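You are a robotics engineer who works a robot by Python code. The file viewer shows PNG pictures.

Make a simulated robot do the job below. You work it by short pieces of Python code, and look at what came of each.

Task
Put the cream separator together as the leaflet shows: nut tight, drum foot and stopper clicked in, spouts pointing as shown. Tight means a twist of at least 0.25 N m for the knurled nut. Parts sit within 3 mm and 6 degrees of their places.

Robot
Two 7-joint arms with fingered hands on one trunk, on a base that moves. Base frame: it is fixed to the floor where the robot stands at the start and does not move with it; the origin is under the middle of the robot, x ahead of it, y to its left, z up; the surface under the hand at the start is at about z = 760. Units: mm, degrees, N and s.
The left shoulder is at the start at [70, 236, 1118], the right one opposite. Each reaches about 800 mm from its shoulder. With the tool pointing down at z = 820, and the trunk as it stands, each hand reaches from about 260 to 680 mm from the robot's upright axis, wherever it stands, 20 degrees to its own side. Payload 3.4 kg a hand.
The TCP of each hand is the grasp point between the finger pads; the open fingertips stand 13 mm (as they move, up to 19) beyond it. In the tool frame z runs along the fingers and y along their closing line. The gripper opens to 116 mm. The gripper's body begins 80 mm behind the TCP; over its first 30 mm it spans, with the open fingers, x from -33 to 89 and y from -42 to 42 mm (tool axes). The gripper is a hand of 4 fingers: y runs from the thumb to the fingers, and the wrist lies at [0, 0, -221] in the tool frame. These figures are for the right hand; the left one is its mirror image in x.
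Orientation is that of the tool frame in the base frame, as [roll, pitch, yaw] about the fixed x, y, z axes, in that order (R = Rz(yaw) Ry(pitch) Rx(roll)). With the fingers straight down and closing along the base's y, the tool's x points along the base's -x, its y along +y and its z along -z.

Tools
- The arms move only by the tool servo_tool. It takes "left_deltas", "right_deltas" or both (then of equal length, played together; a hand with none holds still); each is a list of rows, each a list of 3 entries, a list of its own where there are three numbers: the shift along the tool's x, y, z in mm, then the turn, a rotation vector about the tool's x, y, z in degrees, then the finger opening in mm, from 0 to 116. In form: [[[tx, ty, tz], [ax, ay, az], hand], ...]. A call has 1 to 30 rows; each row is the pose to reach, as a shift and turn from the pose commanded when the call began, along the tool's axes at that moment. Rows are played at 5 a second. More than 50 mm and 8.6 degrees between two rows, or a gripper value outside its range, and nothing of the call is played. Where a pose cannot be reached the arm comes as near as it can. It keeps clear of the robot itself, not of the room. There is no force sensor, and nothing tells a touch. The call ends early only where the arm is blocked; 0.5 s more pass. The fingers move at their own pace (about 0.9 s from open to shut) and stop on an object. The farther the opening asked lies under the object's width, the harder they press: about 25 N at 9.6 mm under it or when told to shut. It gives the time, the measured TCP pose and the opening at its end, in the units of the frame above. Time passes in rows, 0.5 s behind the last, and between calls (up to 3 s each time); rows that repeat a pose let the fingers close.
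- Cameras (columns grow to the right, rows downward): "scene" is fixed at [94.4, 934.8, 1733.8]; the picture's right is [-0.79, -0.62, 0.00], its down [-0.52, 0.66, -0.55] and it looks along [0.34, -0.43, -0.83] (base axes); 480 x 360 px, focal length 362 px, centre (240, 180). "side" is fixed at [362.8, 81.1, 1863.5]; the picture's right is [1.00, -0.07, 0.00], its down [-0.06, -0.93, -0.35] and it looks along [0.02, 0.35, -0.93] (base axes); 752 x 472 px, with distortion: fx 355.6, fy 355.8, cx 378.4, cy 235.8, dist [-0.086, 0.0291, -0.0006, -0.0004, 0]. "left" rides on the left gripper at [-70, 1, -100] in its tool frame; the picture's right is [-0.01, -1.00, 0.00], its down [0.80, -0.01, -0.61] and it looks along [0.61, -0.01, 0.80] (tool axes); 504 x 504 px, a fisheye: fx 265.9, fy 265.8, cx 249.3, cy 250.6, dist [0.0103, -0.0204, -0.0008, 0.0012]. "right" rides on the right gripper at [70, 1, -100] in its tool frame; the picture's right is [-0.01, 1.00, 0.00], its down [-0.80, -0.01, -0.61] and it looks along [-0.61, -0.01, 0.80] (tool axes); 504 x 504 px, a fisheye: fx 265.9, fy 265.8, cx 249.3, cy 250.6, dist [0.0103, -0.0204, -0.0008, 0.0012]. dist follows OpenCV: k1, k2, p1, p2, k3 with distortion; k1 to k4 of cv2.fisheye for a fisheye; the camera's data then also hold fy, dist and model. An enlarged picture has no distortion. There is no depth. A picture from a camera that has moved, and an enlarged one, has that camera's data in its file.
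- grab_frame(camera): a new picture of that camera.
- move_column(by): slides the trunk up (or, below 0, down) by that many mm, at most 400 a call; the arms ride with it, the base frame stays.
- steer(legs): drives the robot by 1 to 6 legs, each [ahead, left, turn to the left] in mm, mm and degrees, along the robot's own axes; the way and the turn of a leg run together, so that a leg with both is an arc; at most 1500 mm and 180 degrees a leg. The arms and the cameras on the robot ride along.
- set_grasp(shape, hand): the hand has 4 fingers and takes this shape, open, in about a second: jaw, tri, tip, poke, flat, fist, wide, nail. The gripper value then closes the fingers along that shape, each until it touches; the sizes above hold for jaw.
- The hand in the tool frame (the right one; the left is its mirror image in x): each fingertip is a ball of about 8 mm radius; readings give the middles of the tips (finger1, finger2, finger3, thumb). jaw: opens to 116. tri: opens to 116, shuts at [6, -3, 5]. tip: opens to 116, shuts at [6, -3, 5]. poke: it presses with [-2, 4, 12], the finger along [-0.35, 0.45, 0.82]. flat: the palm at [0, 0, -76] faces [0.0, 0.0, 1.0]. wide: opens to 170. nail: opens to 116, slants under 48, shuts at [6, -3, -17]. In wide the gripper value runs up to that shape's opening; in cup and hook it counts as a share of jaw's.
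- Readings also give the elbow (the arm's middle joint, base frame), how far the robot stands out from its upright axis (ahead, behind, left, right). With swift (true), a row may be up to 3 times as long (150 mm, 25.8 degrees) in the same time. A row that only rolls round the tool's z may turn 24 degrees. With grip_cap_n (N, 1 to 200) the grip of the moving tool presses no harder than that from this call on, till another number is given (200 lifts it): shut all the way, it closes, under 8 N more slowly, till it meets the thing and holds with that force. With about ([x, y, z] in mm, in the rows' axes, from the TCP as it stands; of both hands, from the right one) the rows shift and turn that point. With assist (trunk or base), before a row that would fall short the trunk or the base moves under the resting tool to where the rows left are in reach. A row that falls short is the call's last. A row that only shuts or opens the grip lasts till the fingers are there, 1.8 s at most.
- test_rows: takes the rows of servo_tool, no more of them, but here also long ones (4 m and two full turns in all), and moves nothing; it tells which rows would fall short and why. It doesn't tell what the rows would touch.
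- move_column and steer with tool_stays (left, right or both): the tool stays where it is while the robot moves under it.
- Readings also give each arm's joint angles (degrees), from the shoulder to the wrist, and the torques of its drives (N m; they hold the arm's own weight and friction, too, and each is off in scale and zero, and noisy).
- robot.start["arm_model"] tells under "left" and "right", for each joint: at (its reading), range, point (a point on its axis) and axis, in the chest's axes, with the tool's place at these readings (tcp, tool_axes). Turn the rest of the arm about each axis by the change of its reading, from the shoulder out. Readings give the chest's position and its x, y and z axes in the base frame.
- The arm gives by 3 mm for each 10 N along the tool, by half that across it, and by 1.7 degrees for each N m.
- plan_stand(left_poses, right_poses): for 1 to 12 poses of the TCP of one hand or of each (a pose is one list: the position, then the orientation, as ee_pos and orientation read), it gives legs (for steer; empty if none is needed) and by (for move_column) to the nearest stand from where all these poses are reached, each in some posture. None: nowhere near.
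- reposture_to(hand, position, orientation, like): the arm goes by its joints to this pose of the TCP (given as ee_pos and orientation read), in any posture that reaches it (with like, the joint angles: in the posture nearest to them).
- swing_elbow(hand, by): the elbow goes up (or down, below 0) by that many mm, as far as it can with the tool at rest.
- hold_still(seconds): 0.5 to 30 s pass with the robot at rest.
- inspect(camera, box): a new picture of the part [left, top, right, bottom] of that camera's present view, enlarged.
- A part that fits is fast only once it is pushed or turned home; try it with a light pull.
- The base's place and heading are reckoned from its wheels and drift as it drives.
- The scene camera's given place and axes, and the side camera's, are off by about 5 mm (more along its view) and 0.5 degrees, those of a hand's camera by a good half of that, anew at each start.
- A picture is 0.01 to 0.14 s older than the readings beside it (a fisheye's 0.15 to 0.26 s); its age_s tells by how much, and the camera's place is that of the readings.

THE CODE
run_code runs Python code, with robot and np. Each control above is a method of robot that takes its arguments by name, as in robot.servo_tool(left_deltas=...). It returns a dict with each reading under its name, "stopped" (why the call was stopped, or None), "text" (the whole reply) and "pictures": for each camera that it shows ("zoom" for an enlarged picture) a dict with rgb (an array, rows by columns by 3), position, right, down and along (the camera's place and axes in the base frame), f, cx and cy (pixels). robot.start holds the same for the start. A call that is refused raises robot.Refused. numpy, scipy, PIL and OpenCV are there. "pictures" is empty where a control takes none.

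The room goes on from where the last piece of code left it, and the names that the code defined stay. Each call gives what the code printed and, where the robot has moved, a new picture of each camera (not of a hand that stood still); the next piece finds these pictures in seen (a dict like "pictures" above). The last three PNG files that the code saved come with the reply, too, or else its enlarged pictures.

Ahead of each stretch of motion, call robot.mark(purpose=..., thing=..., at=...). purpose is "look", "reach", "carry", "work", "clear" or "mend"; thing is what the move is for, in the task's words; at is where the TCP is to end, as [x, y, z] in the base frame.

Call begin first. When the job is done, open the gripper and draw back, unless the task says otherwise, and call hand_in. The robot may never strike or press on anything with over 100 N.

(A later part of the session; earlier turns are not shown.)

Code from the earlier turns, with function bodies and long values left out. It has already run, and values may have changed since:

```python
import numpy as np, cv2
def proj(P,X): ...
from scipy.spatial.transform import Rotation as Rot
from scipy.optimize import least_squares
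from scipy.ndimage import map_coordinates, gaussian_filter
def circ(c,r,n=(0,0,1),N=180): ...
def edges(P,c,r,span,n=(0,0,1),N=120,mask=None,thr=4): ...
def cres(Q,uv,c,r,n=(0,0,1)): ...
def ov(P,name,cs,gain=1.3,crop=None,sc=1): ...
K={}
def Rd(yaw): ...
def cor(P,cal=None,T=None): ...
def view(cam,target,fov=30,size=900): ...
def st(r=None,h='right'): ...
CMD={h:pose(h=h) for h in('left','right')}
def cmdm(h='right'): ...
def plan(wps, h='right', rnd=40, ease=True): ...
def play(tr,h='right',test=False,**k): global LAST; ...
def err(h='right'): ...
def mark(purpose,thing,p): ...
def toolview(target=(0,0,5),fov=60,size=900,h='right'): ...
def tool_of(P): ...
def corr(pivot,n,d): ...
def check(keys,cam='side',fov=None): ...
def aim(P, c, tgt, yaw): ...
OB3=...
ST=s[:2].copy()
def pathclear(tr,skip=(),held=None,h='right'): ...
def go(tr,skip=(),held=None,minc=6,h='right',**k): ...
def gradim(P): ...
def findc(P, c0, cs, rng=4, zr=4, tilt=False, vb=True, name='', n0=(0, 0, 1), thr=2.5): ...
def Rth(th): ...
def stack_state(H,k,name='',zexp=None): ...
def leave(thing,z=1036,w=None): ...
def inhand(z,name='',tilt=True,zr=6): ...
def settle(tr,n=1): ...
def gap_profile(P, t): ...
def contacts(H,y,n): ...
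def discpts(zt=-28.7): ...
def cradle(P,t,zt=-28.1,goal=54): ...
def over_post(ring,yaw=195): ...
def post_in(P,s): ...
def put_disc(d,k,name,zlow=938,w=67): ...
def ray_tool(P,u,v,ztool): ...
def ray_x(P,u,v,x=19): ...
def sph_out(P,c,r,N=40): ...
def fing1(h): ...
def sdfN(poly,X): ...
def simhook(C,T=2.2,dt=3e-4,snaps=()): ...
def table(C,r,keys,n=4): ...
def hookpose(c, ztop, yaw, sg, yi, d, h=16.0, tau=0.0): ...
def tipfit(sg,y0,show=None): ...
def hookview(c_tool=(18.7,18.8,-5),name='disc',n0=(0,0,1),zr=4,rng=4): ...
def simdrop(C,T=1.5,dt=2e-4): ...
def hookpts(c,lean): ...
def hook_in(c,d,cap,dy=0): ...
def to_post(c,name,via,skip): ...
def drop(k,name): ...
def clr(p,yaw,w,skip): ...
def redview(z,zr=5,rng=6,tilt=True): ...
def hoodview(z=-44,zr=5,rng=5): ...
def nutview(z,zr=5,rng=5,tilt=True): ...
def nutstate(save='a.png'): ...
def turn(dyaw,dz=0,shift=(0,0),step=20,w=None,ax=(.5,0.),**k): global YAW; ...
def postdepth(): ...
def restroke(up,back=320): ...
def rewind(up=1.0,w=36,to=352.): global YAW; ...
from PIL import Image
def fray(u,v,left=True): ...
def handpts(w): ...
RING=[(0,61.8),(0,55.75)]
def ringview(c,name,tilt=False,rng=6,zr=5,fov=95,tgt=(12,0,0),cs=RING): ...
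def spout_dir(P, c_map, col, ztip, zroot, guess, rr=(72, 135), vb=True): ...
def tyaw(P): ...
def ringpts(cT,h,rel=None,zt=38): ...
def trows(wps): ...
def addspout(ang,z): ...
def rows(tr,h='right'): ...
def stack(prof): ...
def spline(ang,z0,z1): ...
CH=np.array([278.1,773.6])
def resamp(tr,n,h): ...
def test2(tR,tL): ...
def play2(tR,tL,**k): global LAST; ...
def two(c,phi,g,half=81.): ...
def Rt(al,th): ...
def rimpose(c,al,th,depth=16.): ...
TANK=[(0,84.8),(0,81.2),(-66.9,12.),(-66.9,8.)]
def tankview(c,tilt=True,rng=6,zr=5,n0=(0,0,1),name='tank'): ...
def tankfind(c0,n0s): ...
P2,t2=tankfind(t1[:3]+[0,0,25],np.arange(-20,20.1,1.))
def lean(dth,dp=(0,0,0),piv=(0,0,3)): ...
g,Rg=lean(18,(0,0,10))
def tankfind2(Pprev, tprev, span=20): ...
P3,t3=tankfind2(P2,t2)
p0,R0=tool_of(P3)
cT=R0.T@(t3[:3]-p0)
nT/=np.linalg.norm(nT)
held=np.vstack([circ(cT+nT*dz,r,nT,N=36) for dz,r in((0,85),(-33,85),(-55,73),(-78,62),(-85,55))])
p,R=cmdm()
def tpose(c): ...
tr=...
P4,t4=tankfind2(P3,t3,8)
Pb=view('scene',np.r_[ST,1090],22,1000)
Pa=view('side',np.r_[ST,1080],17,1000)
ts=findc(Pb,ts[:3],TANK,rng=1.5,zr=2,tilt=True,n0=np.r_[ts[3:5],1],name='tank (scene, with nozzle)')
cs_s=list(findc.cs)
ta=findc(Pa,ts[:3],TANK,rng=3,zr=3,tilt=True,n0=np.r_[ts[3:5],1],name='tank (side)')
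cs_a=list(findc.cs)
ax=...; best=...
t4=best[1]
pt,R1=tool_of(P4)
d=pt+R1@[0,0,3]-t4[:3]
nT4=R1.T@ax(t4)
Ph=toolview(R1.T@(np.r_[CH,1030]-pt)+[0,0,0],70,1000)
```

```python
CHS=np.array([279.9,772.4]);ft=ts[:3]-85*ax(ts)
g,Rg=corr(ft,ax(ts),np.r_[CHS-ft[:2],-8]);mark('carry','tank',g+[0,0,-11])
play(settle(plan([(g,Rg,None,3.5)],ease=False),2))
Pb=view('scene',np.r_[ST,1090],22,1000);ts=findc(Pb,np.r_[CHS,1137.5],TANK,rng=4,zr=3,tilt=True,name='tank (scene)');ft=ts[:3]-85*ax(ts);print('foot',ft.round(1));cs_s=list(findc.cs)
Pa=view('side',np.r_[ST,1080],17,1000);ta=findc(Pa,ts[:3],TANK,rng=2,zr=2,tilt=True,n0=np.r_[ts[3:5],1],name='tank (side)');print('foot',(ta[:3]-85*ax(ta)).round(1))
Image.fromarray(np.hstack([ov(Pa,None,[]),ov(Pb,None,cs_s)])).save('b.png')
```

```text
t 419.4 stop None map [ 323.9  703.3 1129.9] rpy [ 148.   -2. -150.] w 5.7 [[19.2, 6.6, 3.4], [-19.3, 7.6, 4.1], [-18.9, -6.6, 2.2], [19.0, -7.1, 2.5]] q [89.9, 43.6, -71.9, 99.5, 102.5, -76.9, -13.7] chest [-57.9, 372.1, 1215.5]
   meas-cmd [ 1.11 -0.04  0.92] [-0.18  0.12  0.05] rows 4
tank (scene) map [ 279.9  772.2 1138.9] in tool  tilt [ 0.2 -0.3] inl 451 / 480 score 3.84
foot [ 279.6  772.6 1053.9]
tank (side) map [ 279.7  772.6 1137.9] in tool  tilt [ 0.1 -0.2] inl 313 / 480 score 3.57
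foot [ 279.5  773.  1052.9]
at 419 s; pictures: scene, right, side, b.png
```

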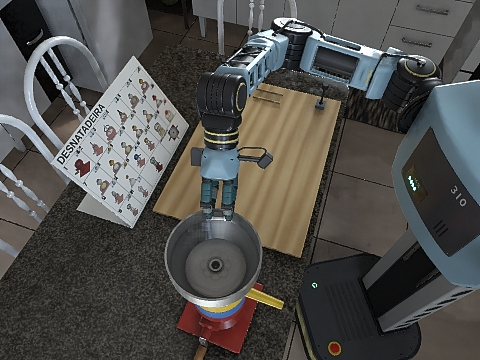

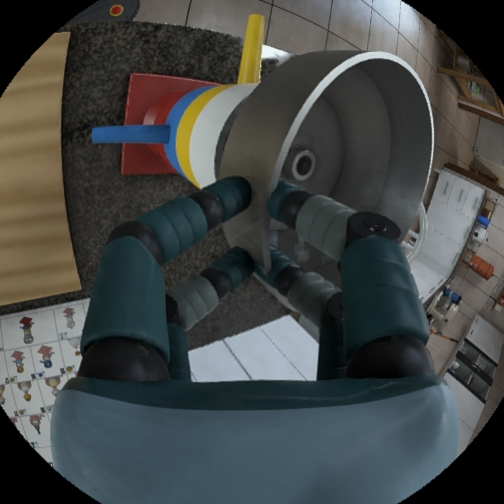

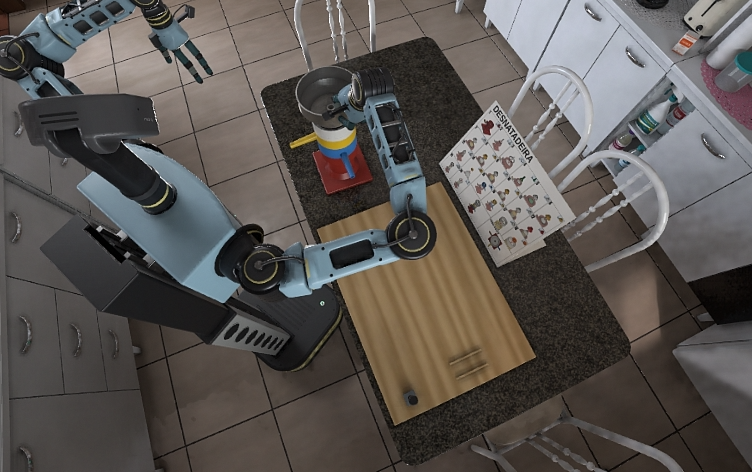

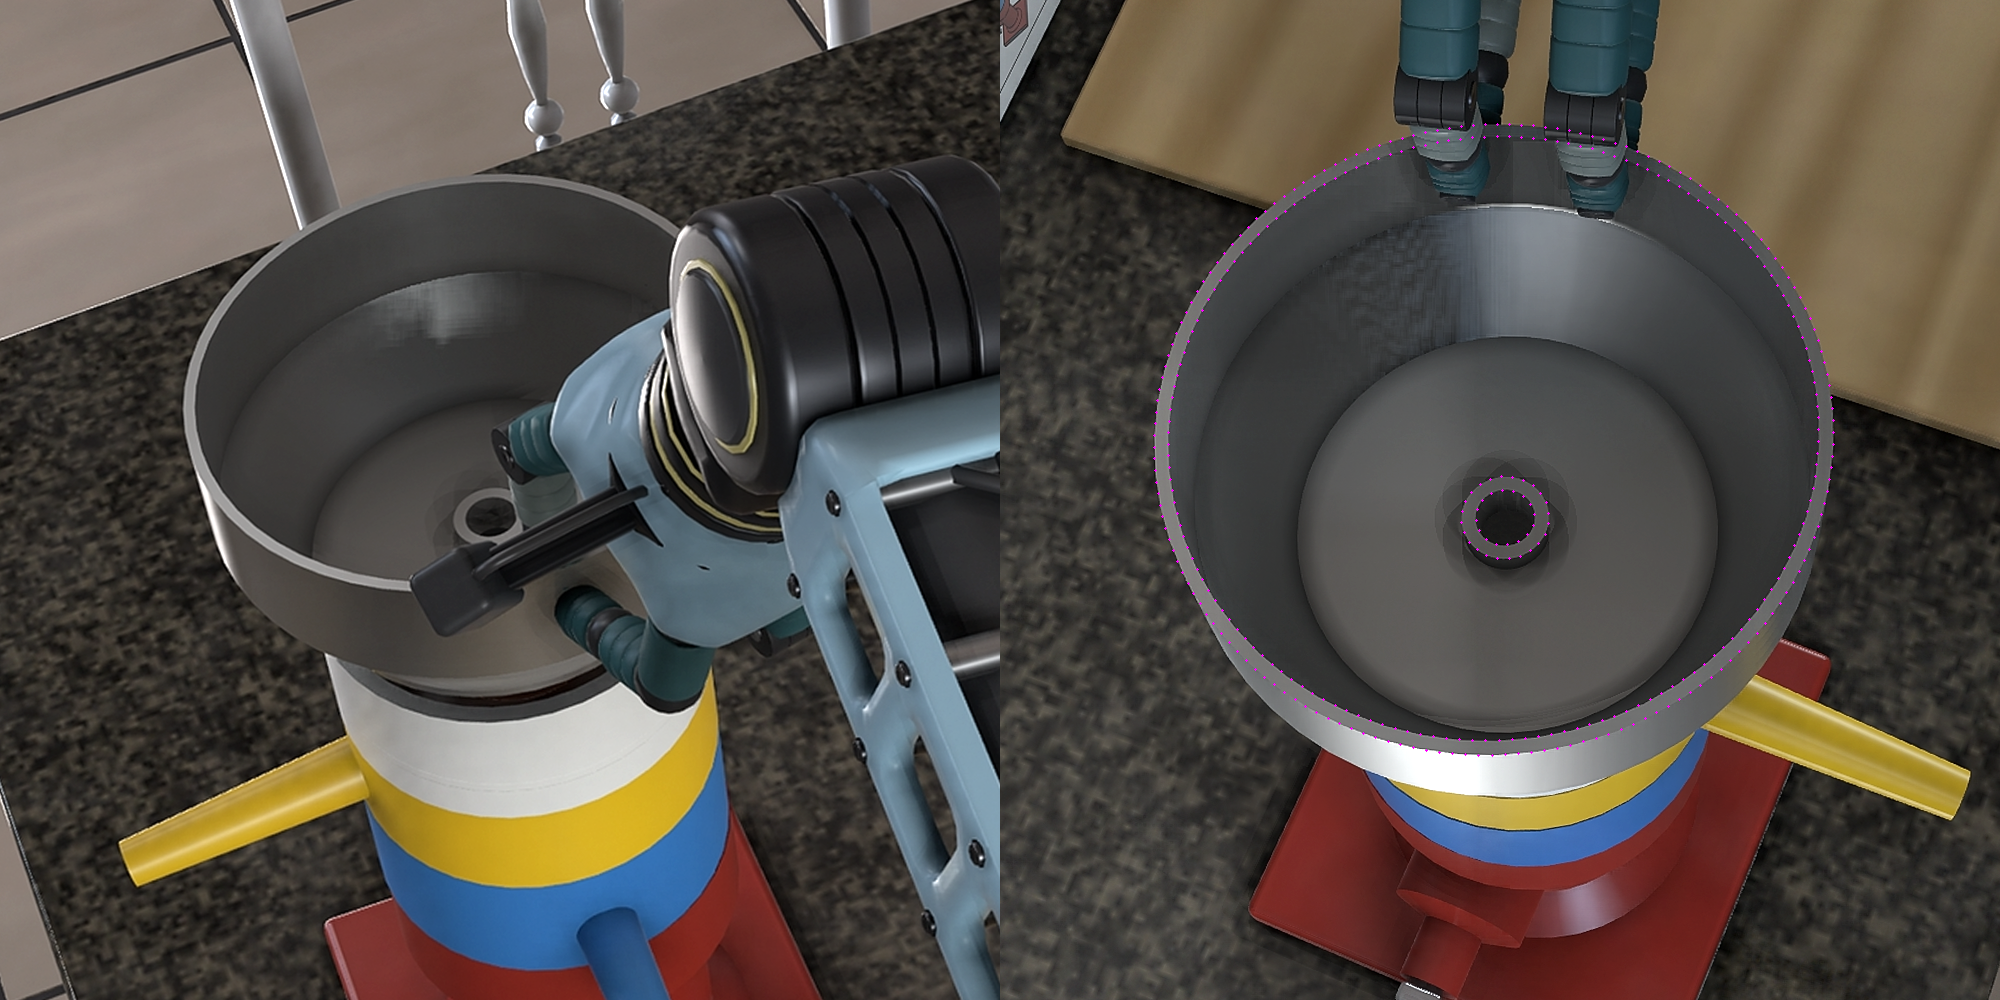

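```python
p,R=cmdm();g=p+[.2,-.1,-11.8];mark('carry','tank',g)
play(settle(plan([(g,None,None,3.)],ease=False),2))
def tankcheck():
    Pb=view('scene',np.r_[ST,1090],22,1000);ts=findc(Pb,np.r_[CHS,1127.5],TANK,rng=4,zr=5,tilt=True,name='tank (scene)');print('foot',(ts[:3]-85*ax(ts)).round(1));cs_s=list(findc.cs)
    Pa=view('side',np.r_[ST,1080],17,1000);ta=findc(Pa,ts[:3],TANK,rng=2,zr=2,tilt=True,n0=np.r_[ts[3:5],1],name='tank (side)');print('foot',(ta[:3]-85*ax(ta)).round(1))
    Image.fromarray(np.hstack([ov(Pa,None,[]),ov(Pb,None,cs_s)])).save('b.png');return ts,ta
ts,ta=tankcheck()
```

```text
t 420.7 stop None map [ 324.3  703.  1118.3] rpy [ 148.   -2. -150.] w 5.6 [[19.6, 7.0, 5.0], [-18.8, 6.4, 2.8], [-18.9, -6.6, 2.2], [19.0, -7.1, 2.5]] q [88.5, 44.1, -72.3, 100.2, 101.6, -75.8, -14.1] chest [-57.8, 371.8, 1215.6]
   meas-cmd [ 1.31 -0.25  1.12] [-0.18  0.12  0.05] rows 6
tank (scene) map [ 280.3  771.8 1127.7] in tool  tilt [ 0.2 -0.5] inl 447 / 480 score 3.80
foot [ 280.   772.6 1042.7]
tank (side) map [ 280.2  772.2 1126.6] in tool  tilt [ 0.2 -0.5] inl 346 / 480 score 3.67
foot [ 279.9  772.9 1041.6]
at 421 s; pictures: scene, right, side, b.png
```

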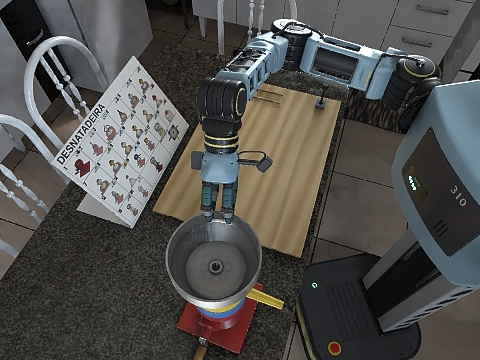

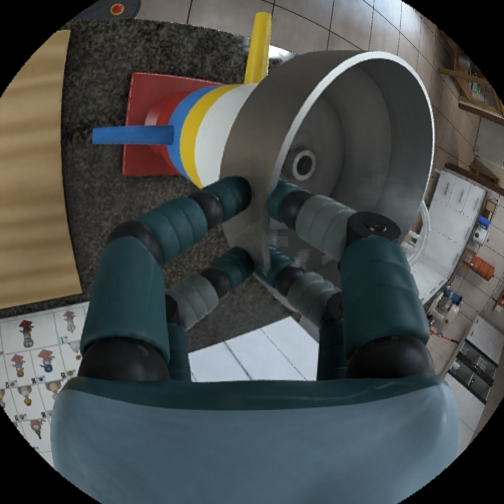

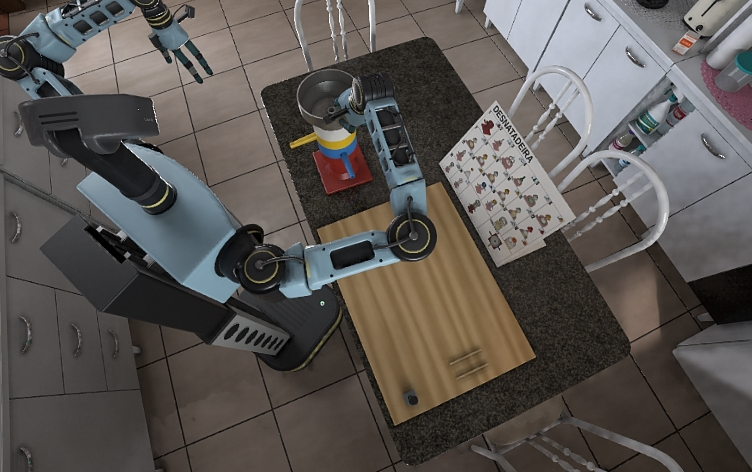

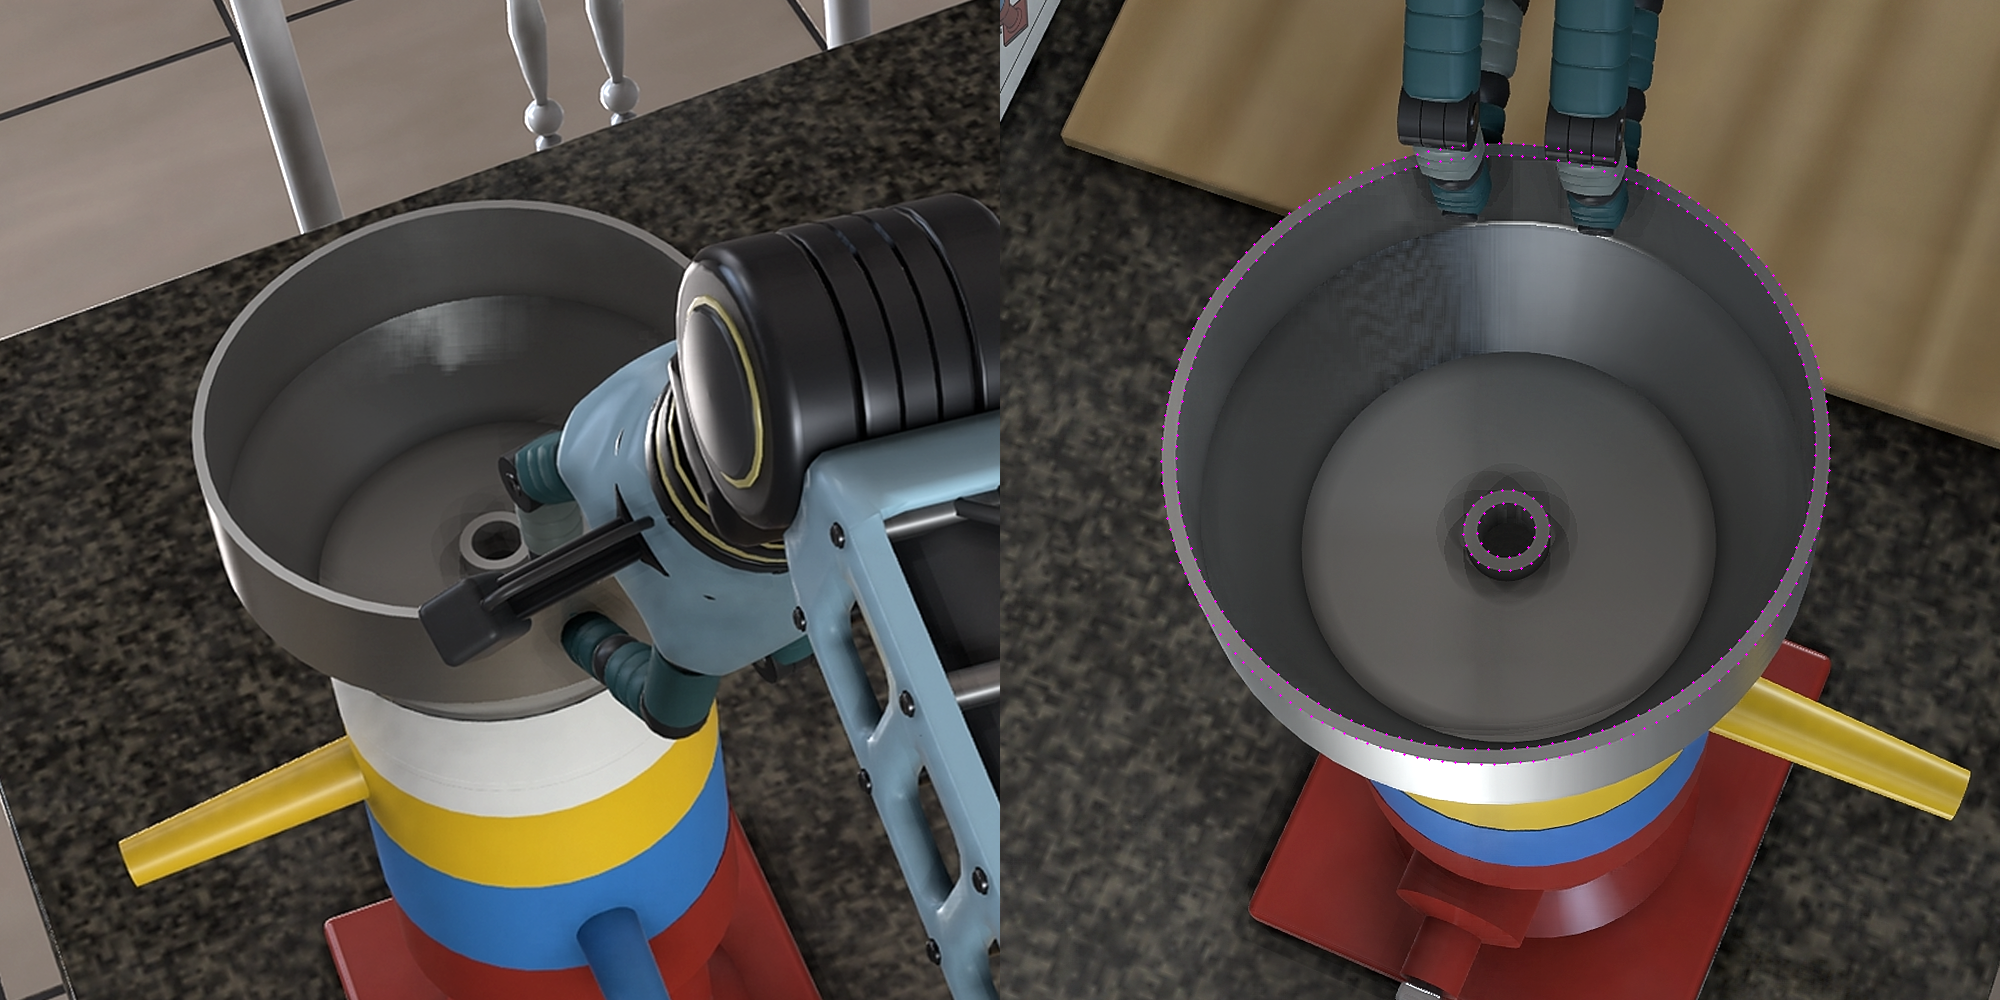

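```python
p,R=cmdm();mark('clear','tank',p+[0,0,45])
play([(p,R,12),(p,R,26),(p+[0,0,1],R,26)])
ts,ta=tankcheck()
cs_=np.r_[K['stop_o'][:2]+[-2.2,-.6],0]
def sp(c,y): return np.array(c,float)-Rd(y)@[19.7,0,0]
for y in(170,200):
    seq=[(p+[0,0,45],R,26),(np.array([450,350,1050.]),Rd(190),40),(sp(cs_+[0,0,930],y),Rd(y),40),(sp(cs_+[0,0,870],y),Rd(y),40),(sp(cs_+[0,0,930],y),Rd(y),20),(np.array([440,450,1150.]),Rd(y),20),(sp(np.r_[CH+[40,-90],1245],y),Rd(y),20),(sp(np.r_[CH,1240],y),Rd(y),20),(sp(np.r_[CH,1140],y),Rd(y),20)]
    print(robot.test_rows(right_deltas=rows(seq))['text'].split('right fingertips')[0])
```

```text
t 422.6 stop None map [ 323.5  702.9 1117.5] rpy [ 148.1   -2.1 -149.9] w 27.2 [[19.1, 21.2, 5.6], [-19.3, 20.9, 3.9], [-19.3, -20.6, 3.5], [19.2, -20.7, 4.9]] q [88.5, 43.9, -72.3, 99.9, 101.7, -76.0, -14.1] chest [-58.6, 369.9, 1215.4]
   meas-cmd [ 0.51 -0.35 -0.68] [-0.31  0.15  0.15] rows 3
tank (scene) map [ 280.1  772.2 1127.1] in tool  tilt [ 0. -0.] inl 448 / 480 score 3.85
foot [ 280.1  772.2 1042.1]
tank (side) map [ 280.   772.7 1126. ] in tool  tilt [0. 0.] inl 301 / 480 score 3.59
foot [ 280.   772.6 1041. ]
every row is in reach

right hand would fall short: row 8 (row 8: joint 6 at its end (1 is at the shoulder); short by 11.0 mm and 0.0 degrees; another posture of the arm reaches the last pose; with assist the robot looks for a place from which the rows are in reach)
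at 423 s; pictures: scene, right, side, b.png
```

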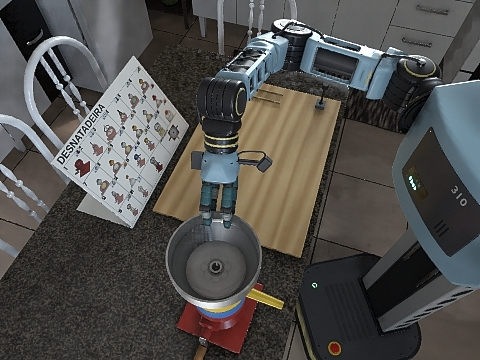

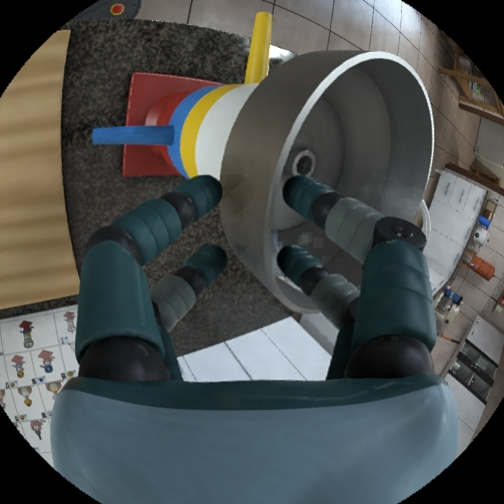

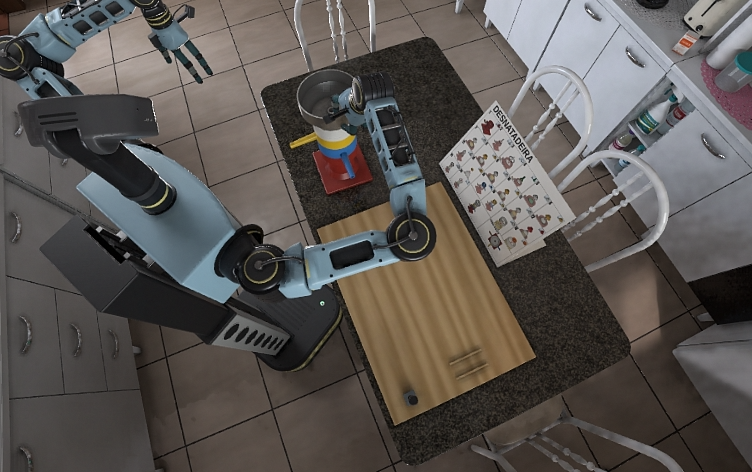

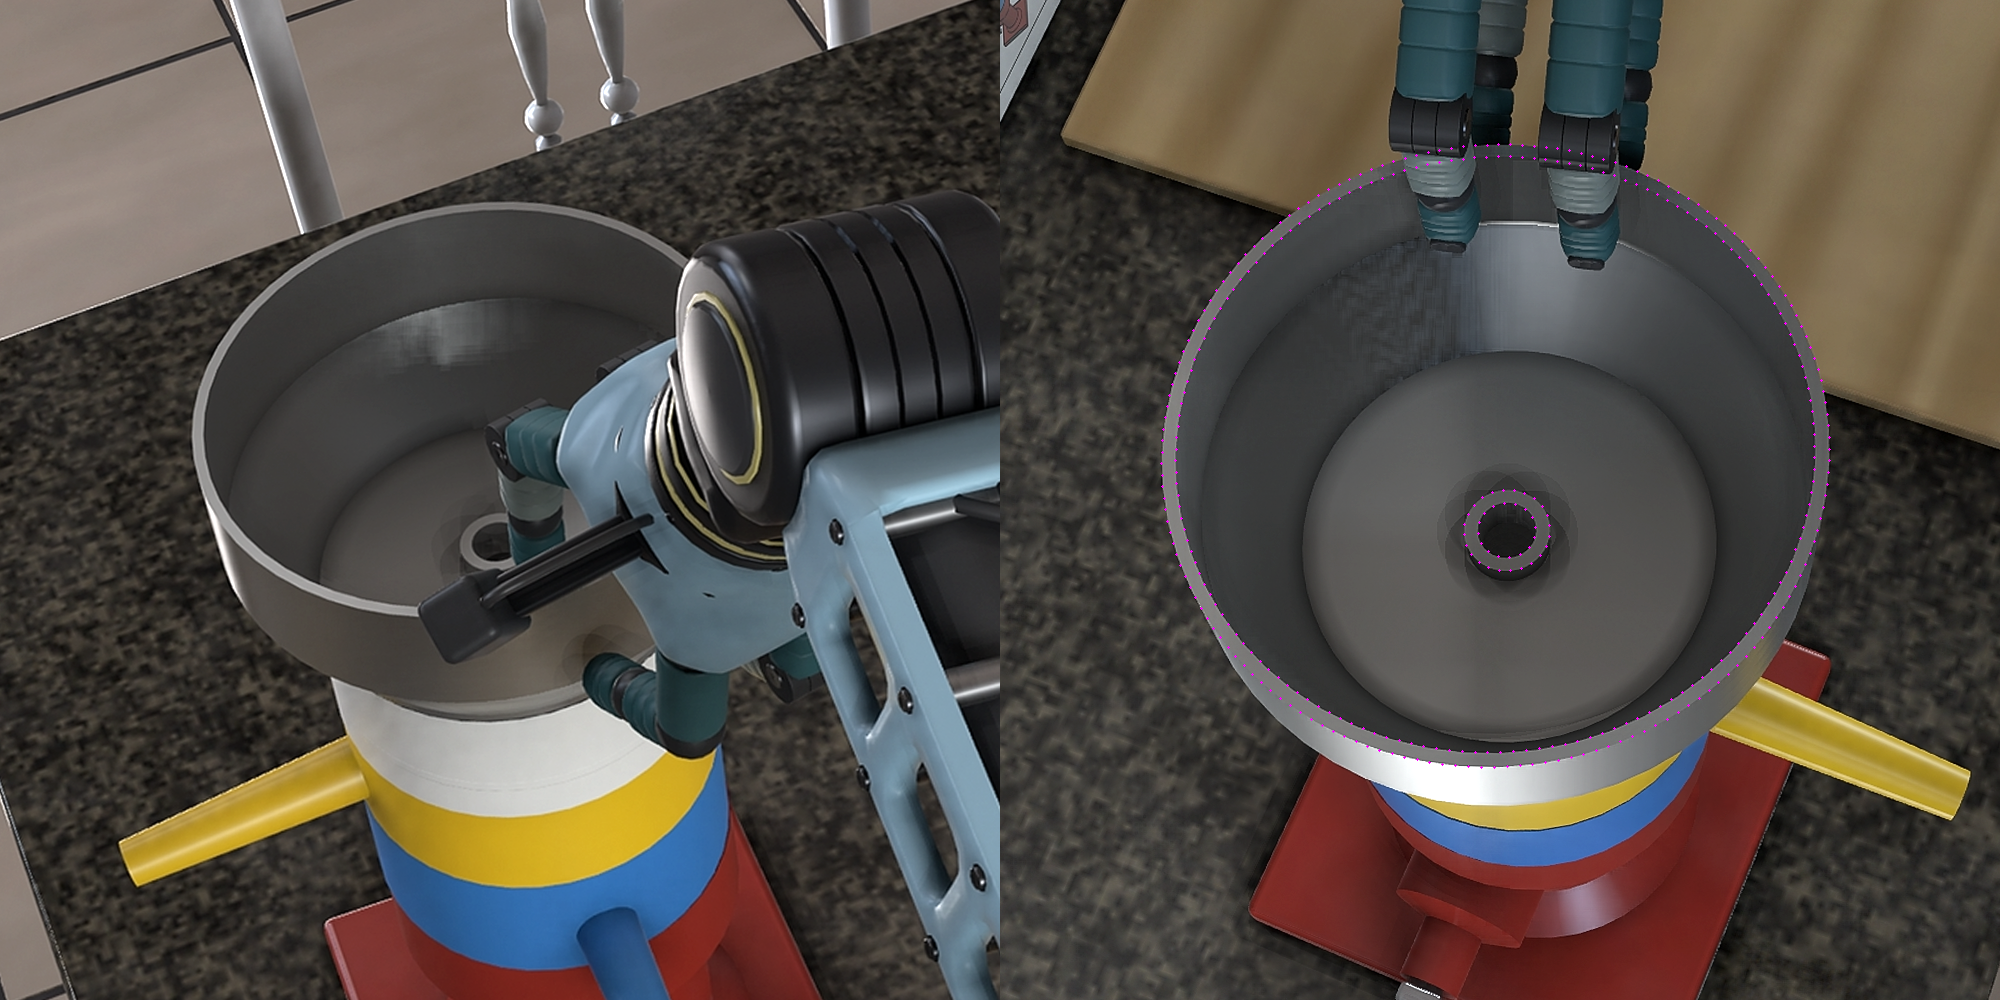

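```python
y=170;p,R=cmdm();dz=np.array([0,0,-80.])
seq=[(np.array([450,350,1050.])+dz,Rd(190),40),(sp(cs_+[0,0,930],y)+dz,Rd(y),40),(sp(cs_+[0,0,865],y)+dz,Rd(y),40),(sp(cs_+[0,0,930],y)+dz,Rd(y),20),(np.array([440,450,1150.])+dz,Rd(y),20),(sp(np.r_[CH+[40,-90],1255],y)+dz,Rd(y),20),(sp(np.r_[CH,1250],y)+dz,Rd(y),20),(sp(np.r_[CH,1135],y)+dz,Rd(y),20)]
txt=robot.test_rows(right_deltas=rows(seq))['text'].split('right fingertips')[0];print(txt);assert txt.startswith('every row')
mark('clear','tank',p+[0,0,80])
LAST=robot.move_column(by=80)
for h in('right','left'):
    CMD[h]=(CMD[h][0]+[0,0,80.],CMD[h][1]);st(h=h);print(err(h))
STK2=[(62,930),(62,1049),(85,1094),(85,1127.5),(81.3,1127.5),(81.3,1094),(58,1052),(12,1052),(12,1060.6),(8,1060.6)];stack(STK2)
check(['stop_o'],'side')
p,R=cmdm();g=sp(cs_+[0,0,880],y)
tr=settle(plan([((400,520,1150),Rt(290,15),34),(g+[0,40,90],y,42),(g+[0,0,40],y,42,35),(g,y,42,16)],rnd=[80,40,15]),2)
print(len(tr),pathclear(tr));play(tr,test=True)
ts,ta=tankcheck()
```

```text
every row is in reach

t 424.2 stop None map [ 323.2  703.3 1197.5] rpy [ 148.    -2.  -149.9] w 27.1 [[19.1, 21.2, 5.6], [-19.3, 20.9, 3.9], [-19.3, -20.6, 3.5], [19.2, -20.7, 4.9]] q [90.3, 44.2, -74.2, 99.8, 102.8, -75.0, -14.3] chest [-59.1, 370.9, 1293.5]
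(array([ 0.20984359, -0.04261772, -0.68040643]), array([-0.17795278,  0.11739522,  0.14686482]))
t 424.2 stop None map [-111.2  904.4 1218.9] rpy [-1.800e+02 -1.000e-01 -1.309e+02] w 116.0 [[-18.7, 66.2, 4.9], [18.6, 65.5, 5.6], [19.6, -65.8, 5.0], [-19.3, -66.0, 5.5]] q [4.4, 106.6, 13.7, 112.0, 112.5, -99.9, 115.4] chest [-59.1, 370.9, 1293.5]
(array([-0.30373901, -0.39752165, -0.59976592]), array([-3.53413427e-05,  8.59540675e-05,  9.99999568e-02]))
stop_o side shift [-0.02  0.07] good 61 /72
24 {'stop': (8.4, 21)}
24 rows: every row is in reach
right fingertips at the last pose, as now bent (base frame): [[448.0, 31.0, 874.0], [486.0, 25.0, 875.0], [479.0, -17.0, 875.0], [441.0, -11.0, 874.0]]
tank (scene) map [ 280.1  772.2 1127.1] in tool  tilt [ 0. -0.] inl 462 / 480 score 3.89
foot [ 280.1  772.2 1042.1]
tank (side) map [ 280.   772.7 1126. ] in tool  tilt [0.  0.1] inl 378 / 480 score 3.65
foot [ 280.   772.6 1041. ]
at 424 s; pictures: scene, right, left, side, b.png
```

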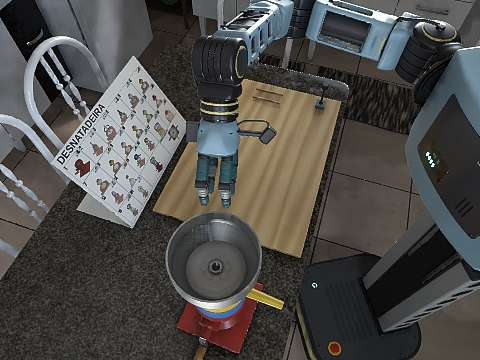

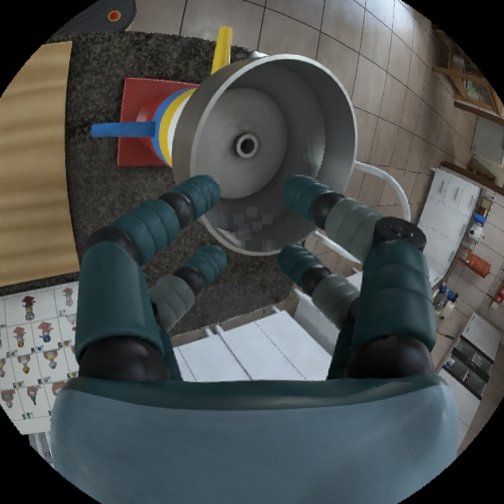

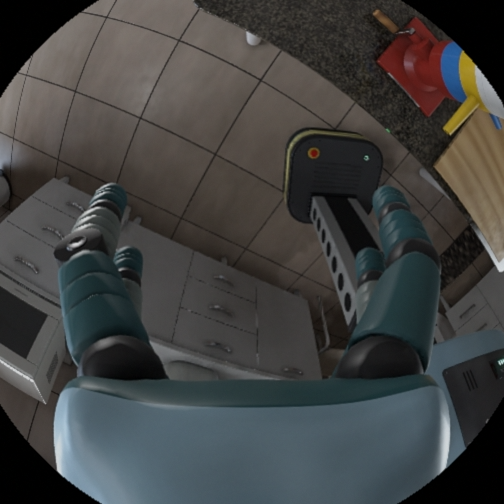

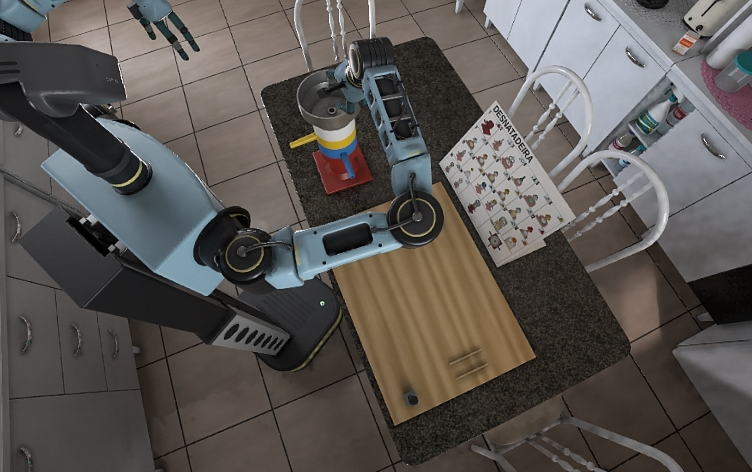

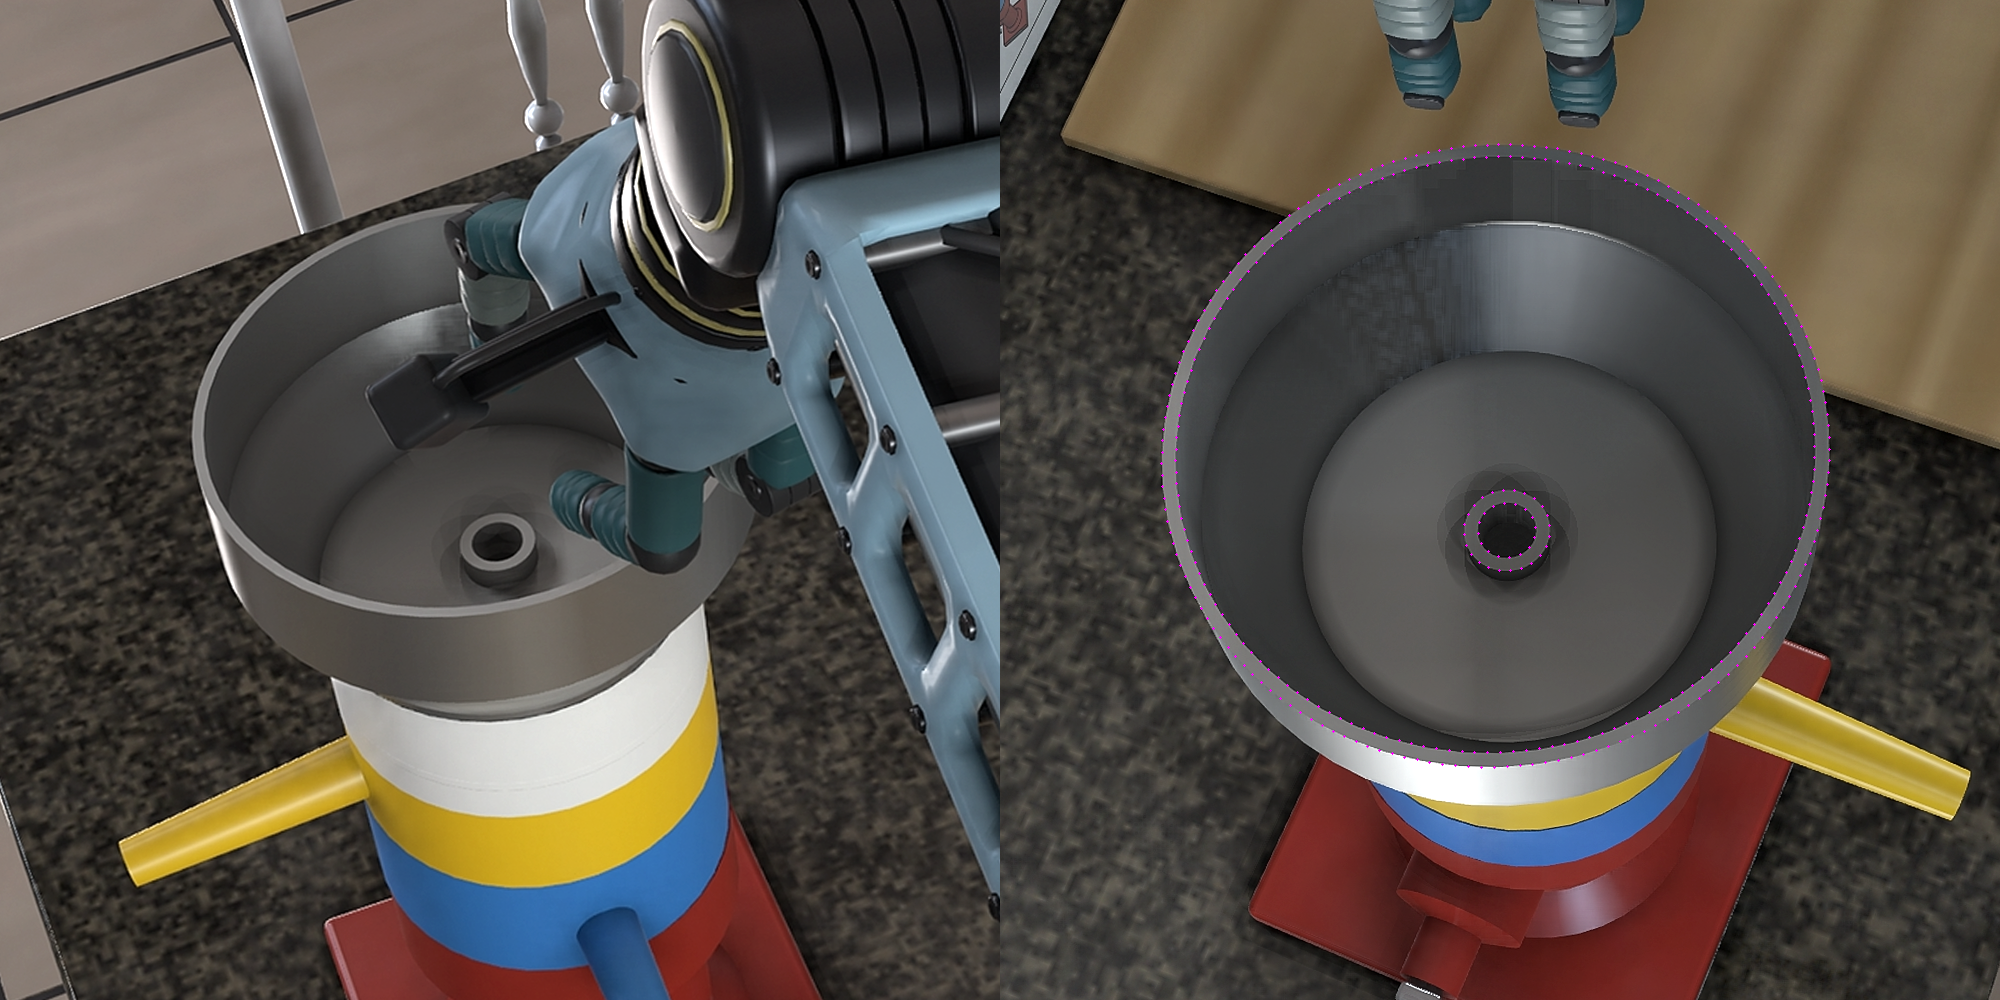

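```python
mark('reach','stopper',g-[0,0,12]);go(tr)
P=toolview((19,0,30),50,1200);KN=[(0,10.),(-2,12.)]
t=findc(P,K['stop_o'],KN,rng=5,zr=3,name='knob');ov(P,'a.png',findc.cs,gain=1.8)
Image.fromarray(np.clip(view('scene',K['stop_o'][:3]-[0,0,35],8,1000)['rgb']*1.6,0,255).astype(np.uint8)).save('b.png')
```

```text
clearance {'stop': (8.4, 21)}
t 430.0 stop None map [463.7  -1.2 881. ] rpy [179.9   0.  170. ] w 41.1 [[18.9, 27.8, 4.9], [-18.9, 28.9, 3.7], [-18.8, -27.2, 5.6], [19.1, -29.3, 4.7]] q [88.9, 133.5, -125.5, 92.3, 89.2, -53.7, -72.0] chest [-59.8, 368.0, 1293.0]
   meas-cmd [2.45 1.88 0.96] [ 0.05 -0.04  0.03] rows 24
knob map [442.8   1.1 874.5] in tool [20.56  0.84  4.06] tilt [0. 0.] inl 215 / 240 score 3.46
at 430 s; pictures: scene, right, side, a.png, b.png
```

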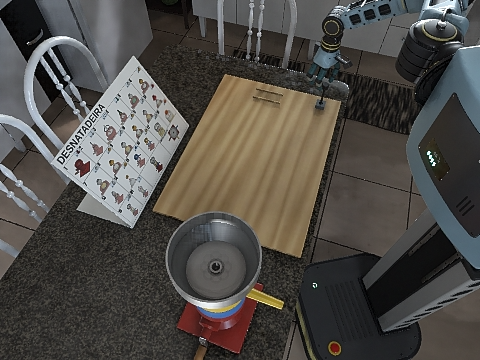

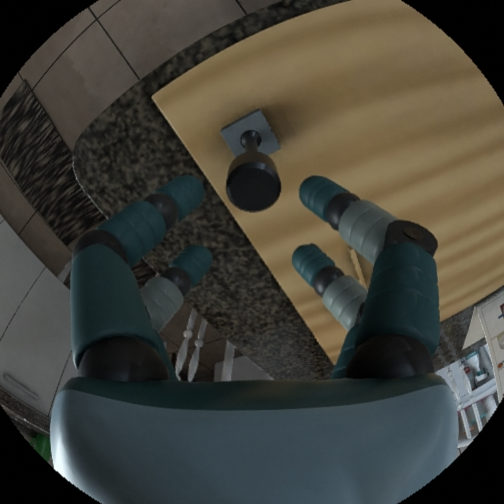

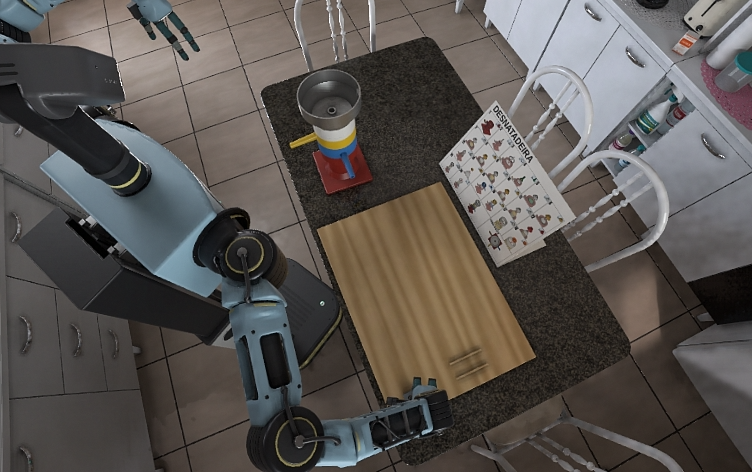

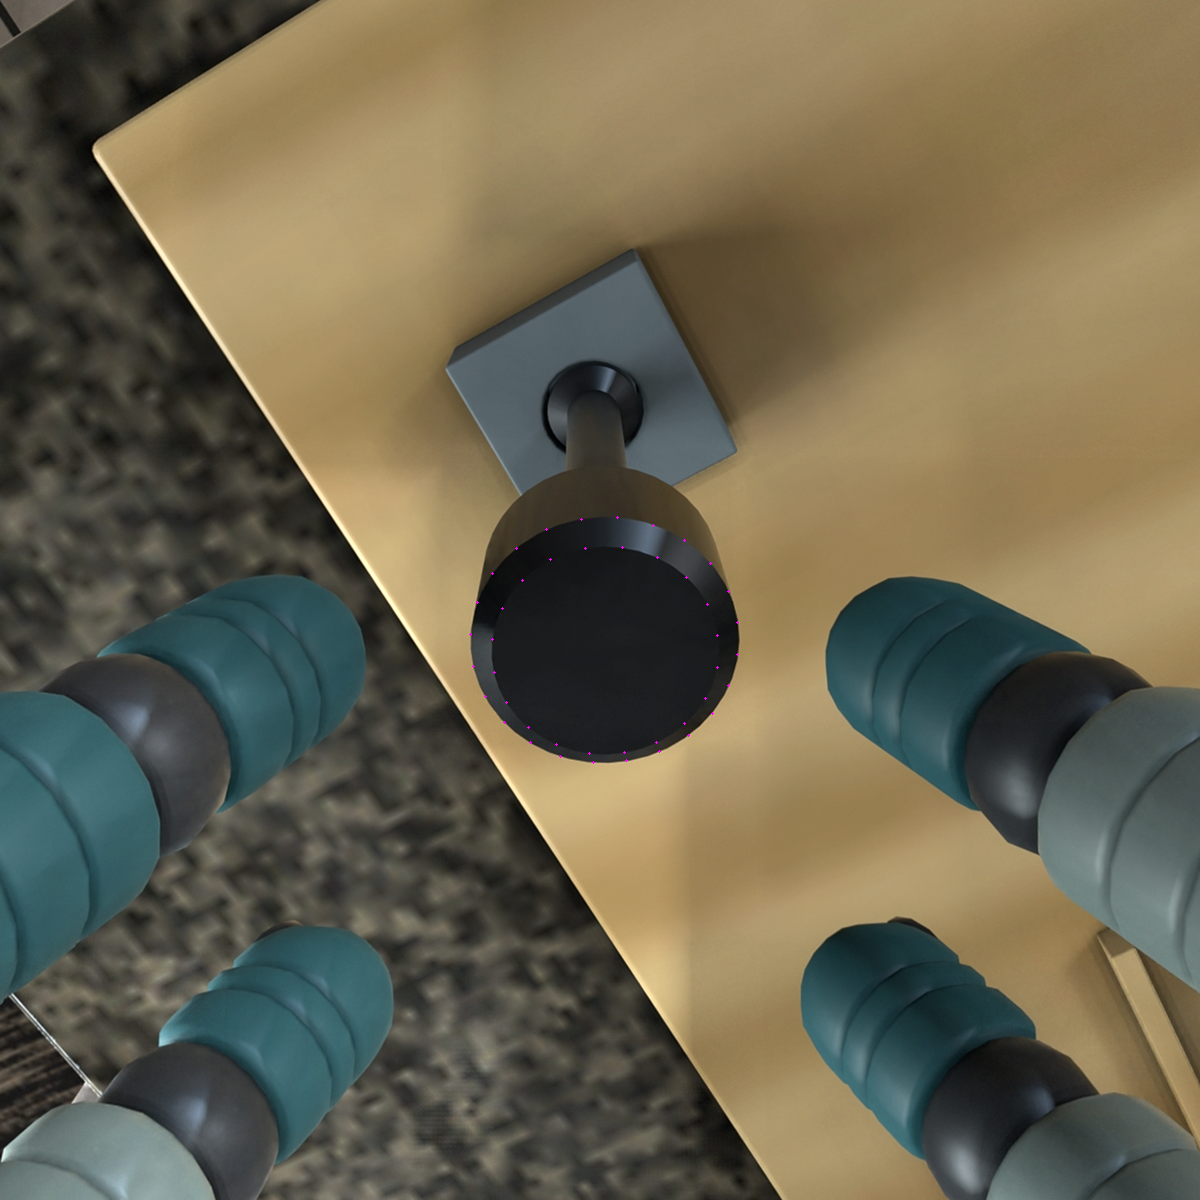

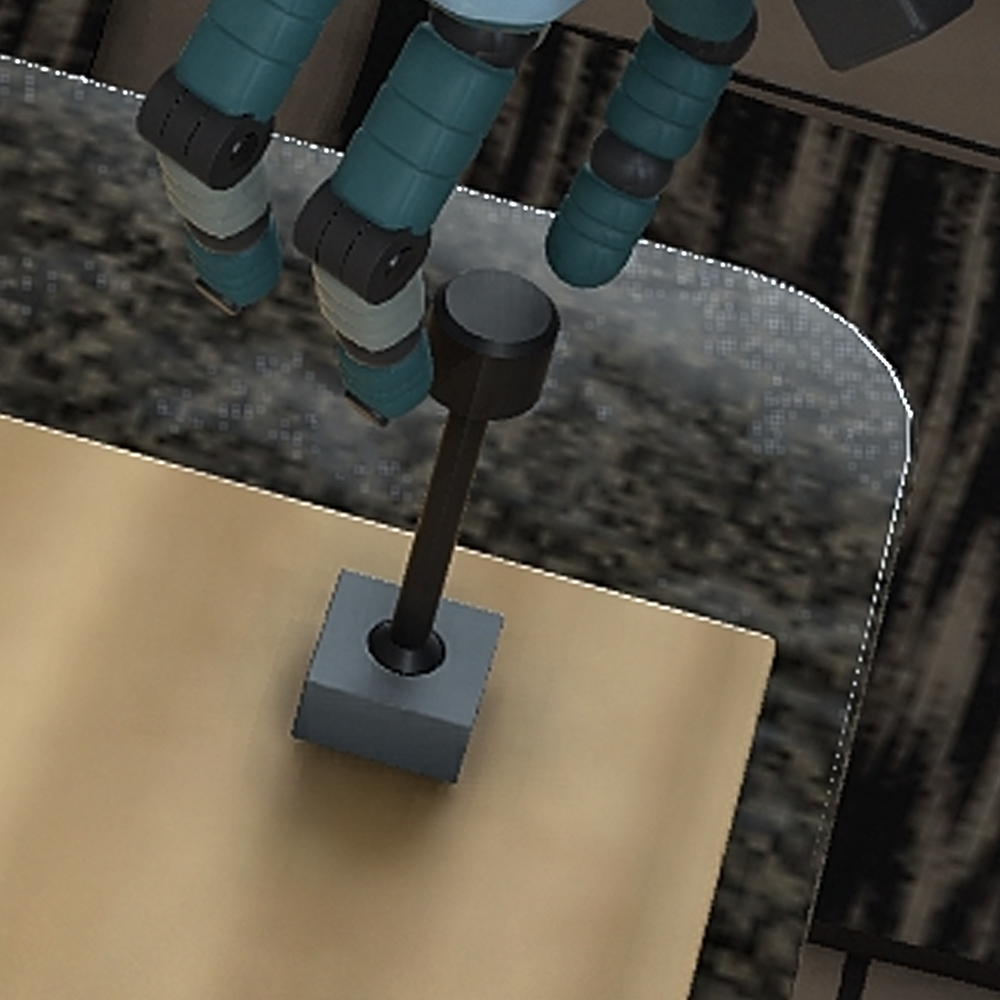

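```python
tl,tr2=ray_tool(P,292,665,5.3),ray_tool(P,903,665,5.3);print(tl.round(1),tr2.round(1));m=(tl+tr2)/2
g=aim(P,t,(m[0],m[1],-3.5),y);print(g,cmdm()[0]);mark('reach','stopper',g)
play(plan([(g,y,33,4.)],ease=False)+[(g,Rd(y),22),(g,Rd(y),10),(g,Rd(y),10)],grip_cap_n=14)
P1=toolview((19,0,30),50,1200);t1=findc(P1,t,KN,rng=3,zr=3,name='knob gripped');A=ov(P1,None,findc.cs,gain=1.8)
Image.fromarray(A).save('a.png')
```

```text
[ 19.  -27.    5.3] [18.7 27.7  5.3]
[459.70517365  -2.28206375 872.44682895] [461.28206673  -3.09358083 880.        ]
t 432.0 stop None map [461.5  -1.7 873.2] rpy [179.9   0.  170. ] w 19.9 [[18.4, 17.3, 4.1], [-19.2, 5.4, -0.2], [-19.7, -5.6, -0.2], [18.6, -18.0, 4.3]] q [89.7, 132.9, -127.2, 91.7, 89.0, -52.6, -71.9] chest [-59.8, 368.0, 1293.0]
   meas-cmd [1.82 0.58 0.72] [ 0.05 -0.04  0.03] rows 5
knob gripped map [443.5   2.4 875.9] in tool [18.5   0.45 -5.15] tilt [0. 0.] inl 187 / 240 score 3.26
at 432 s; pictures: scene, right, side, a.png
```

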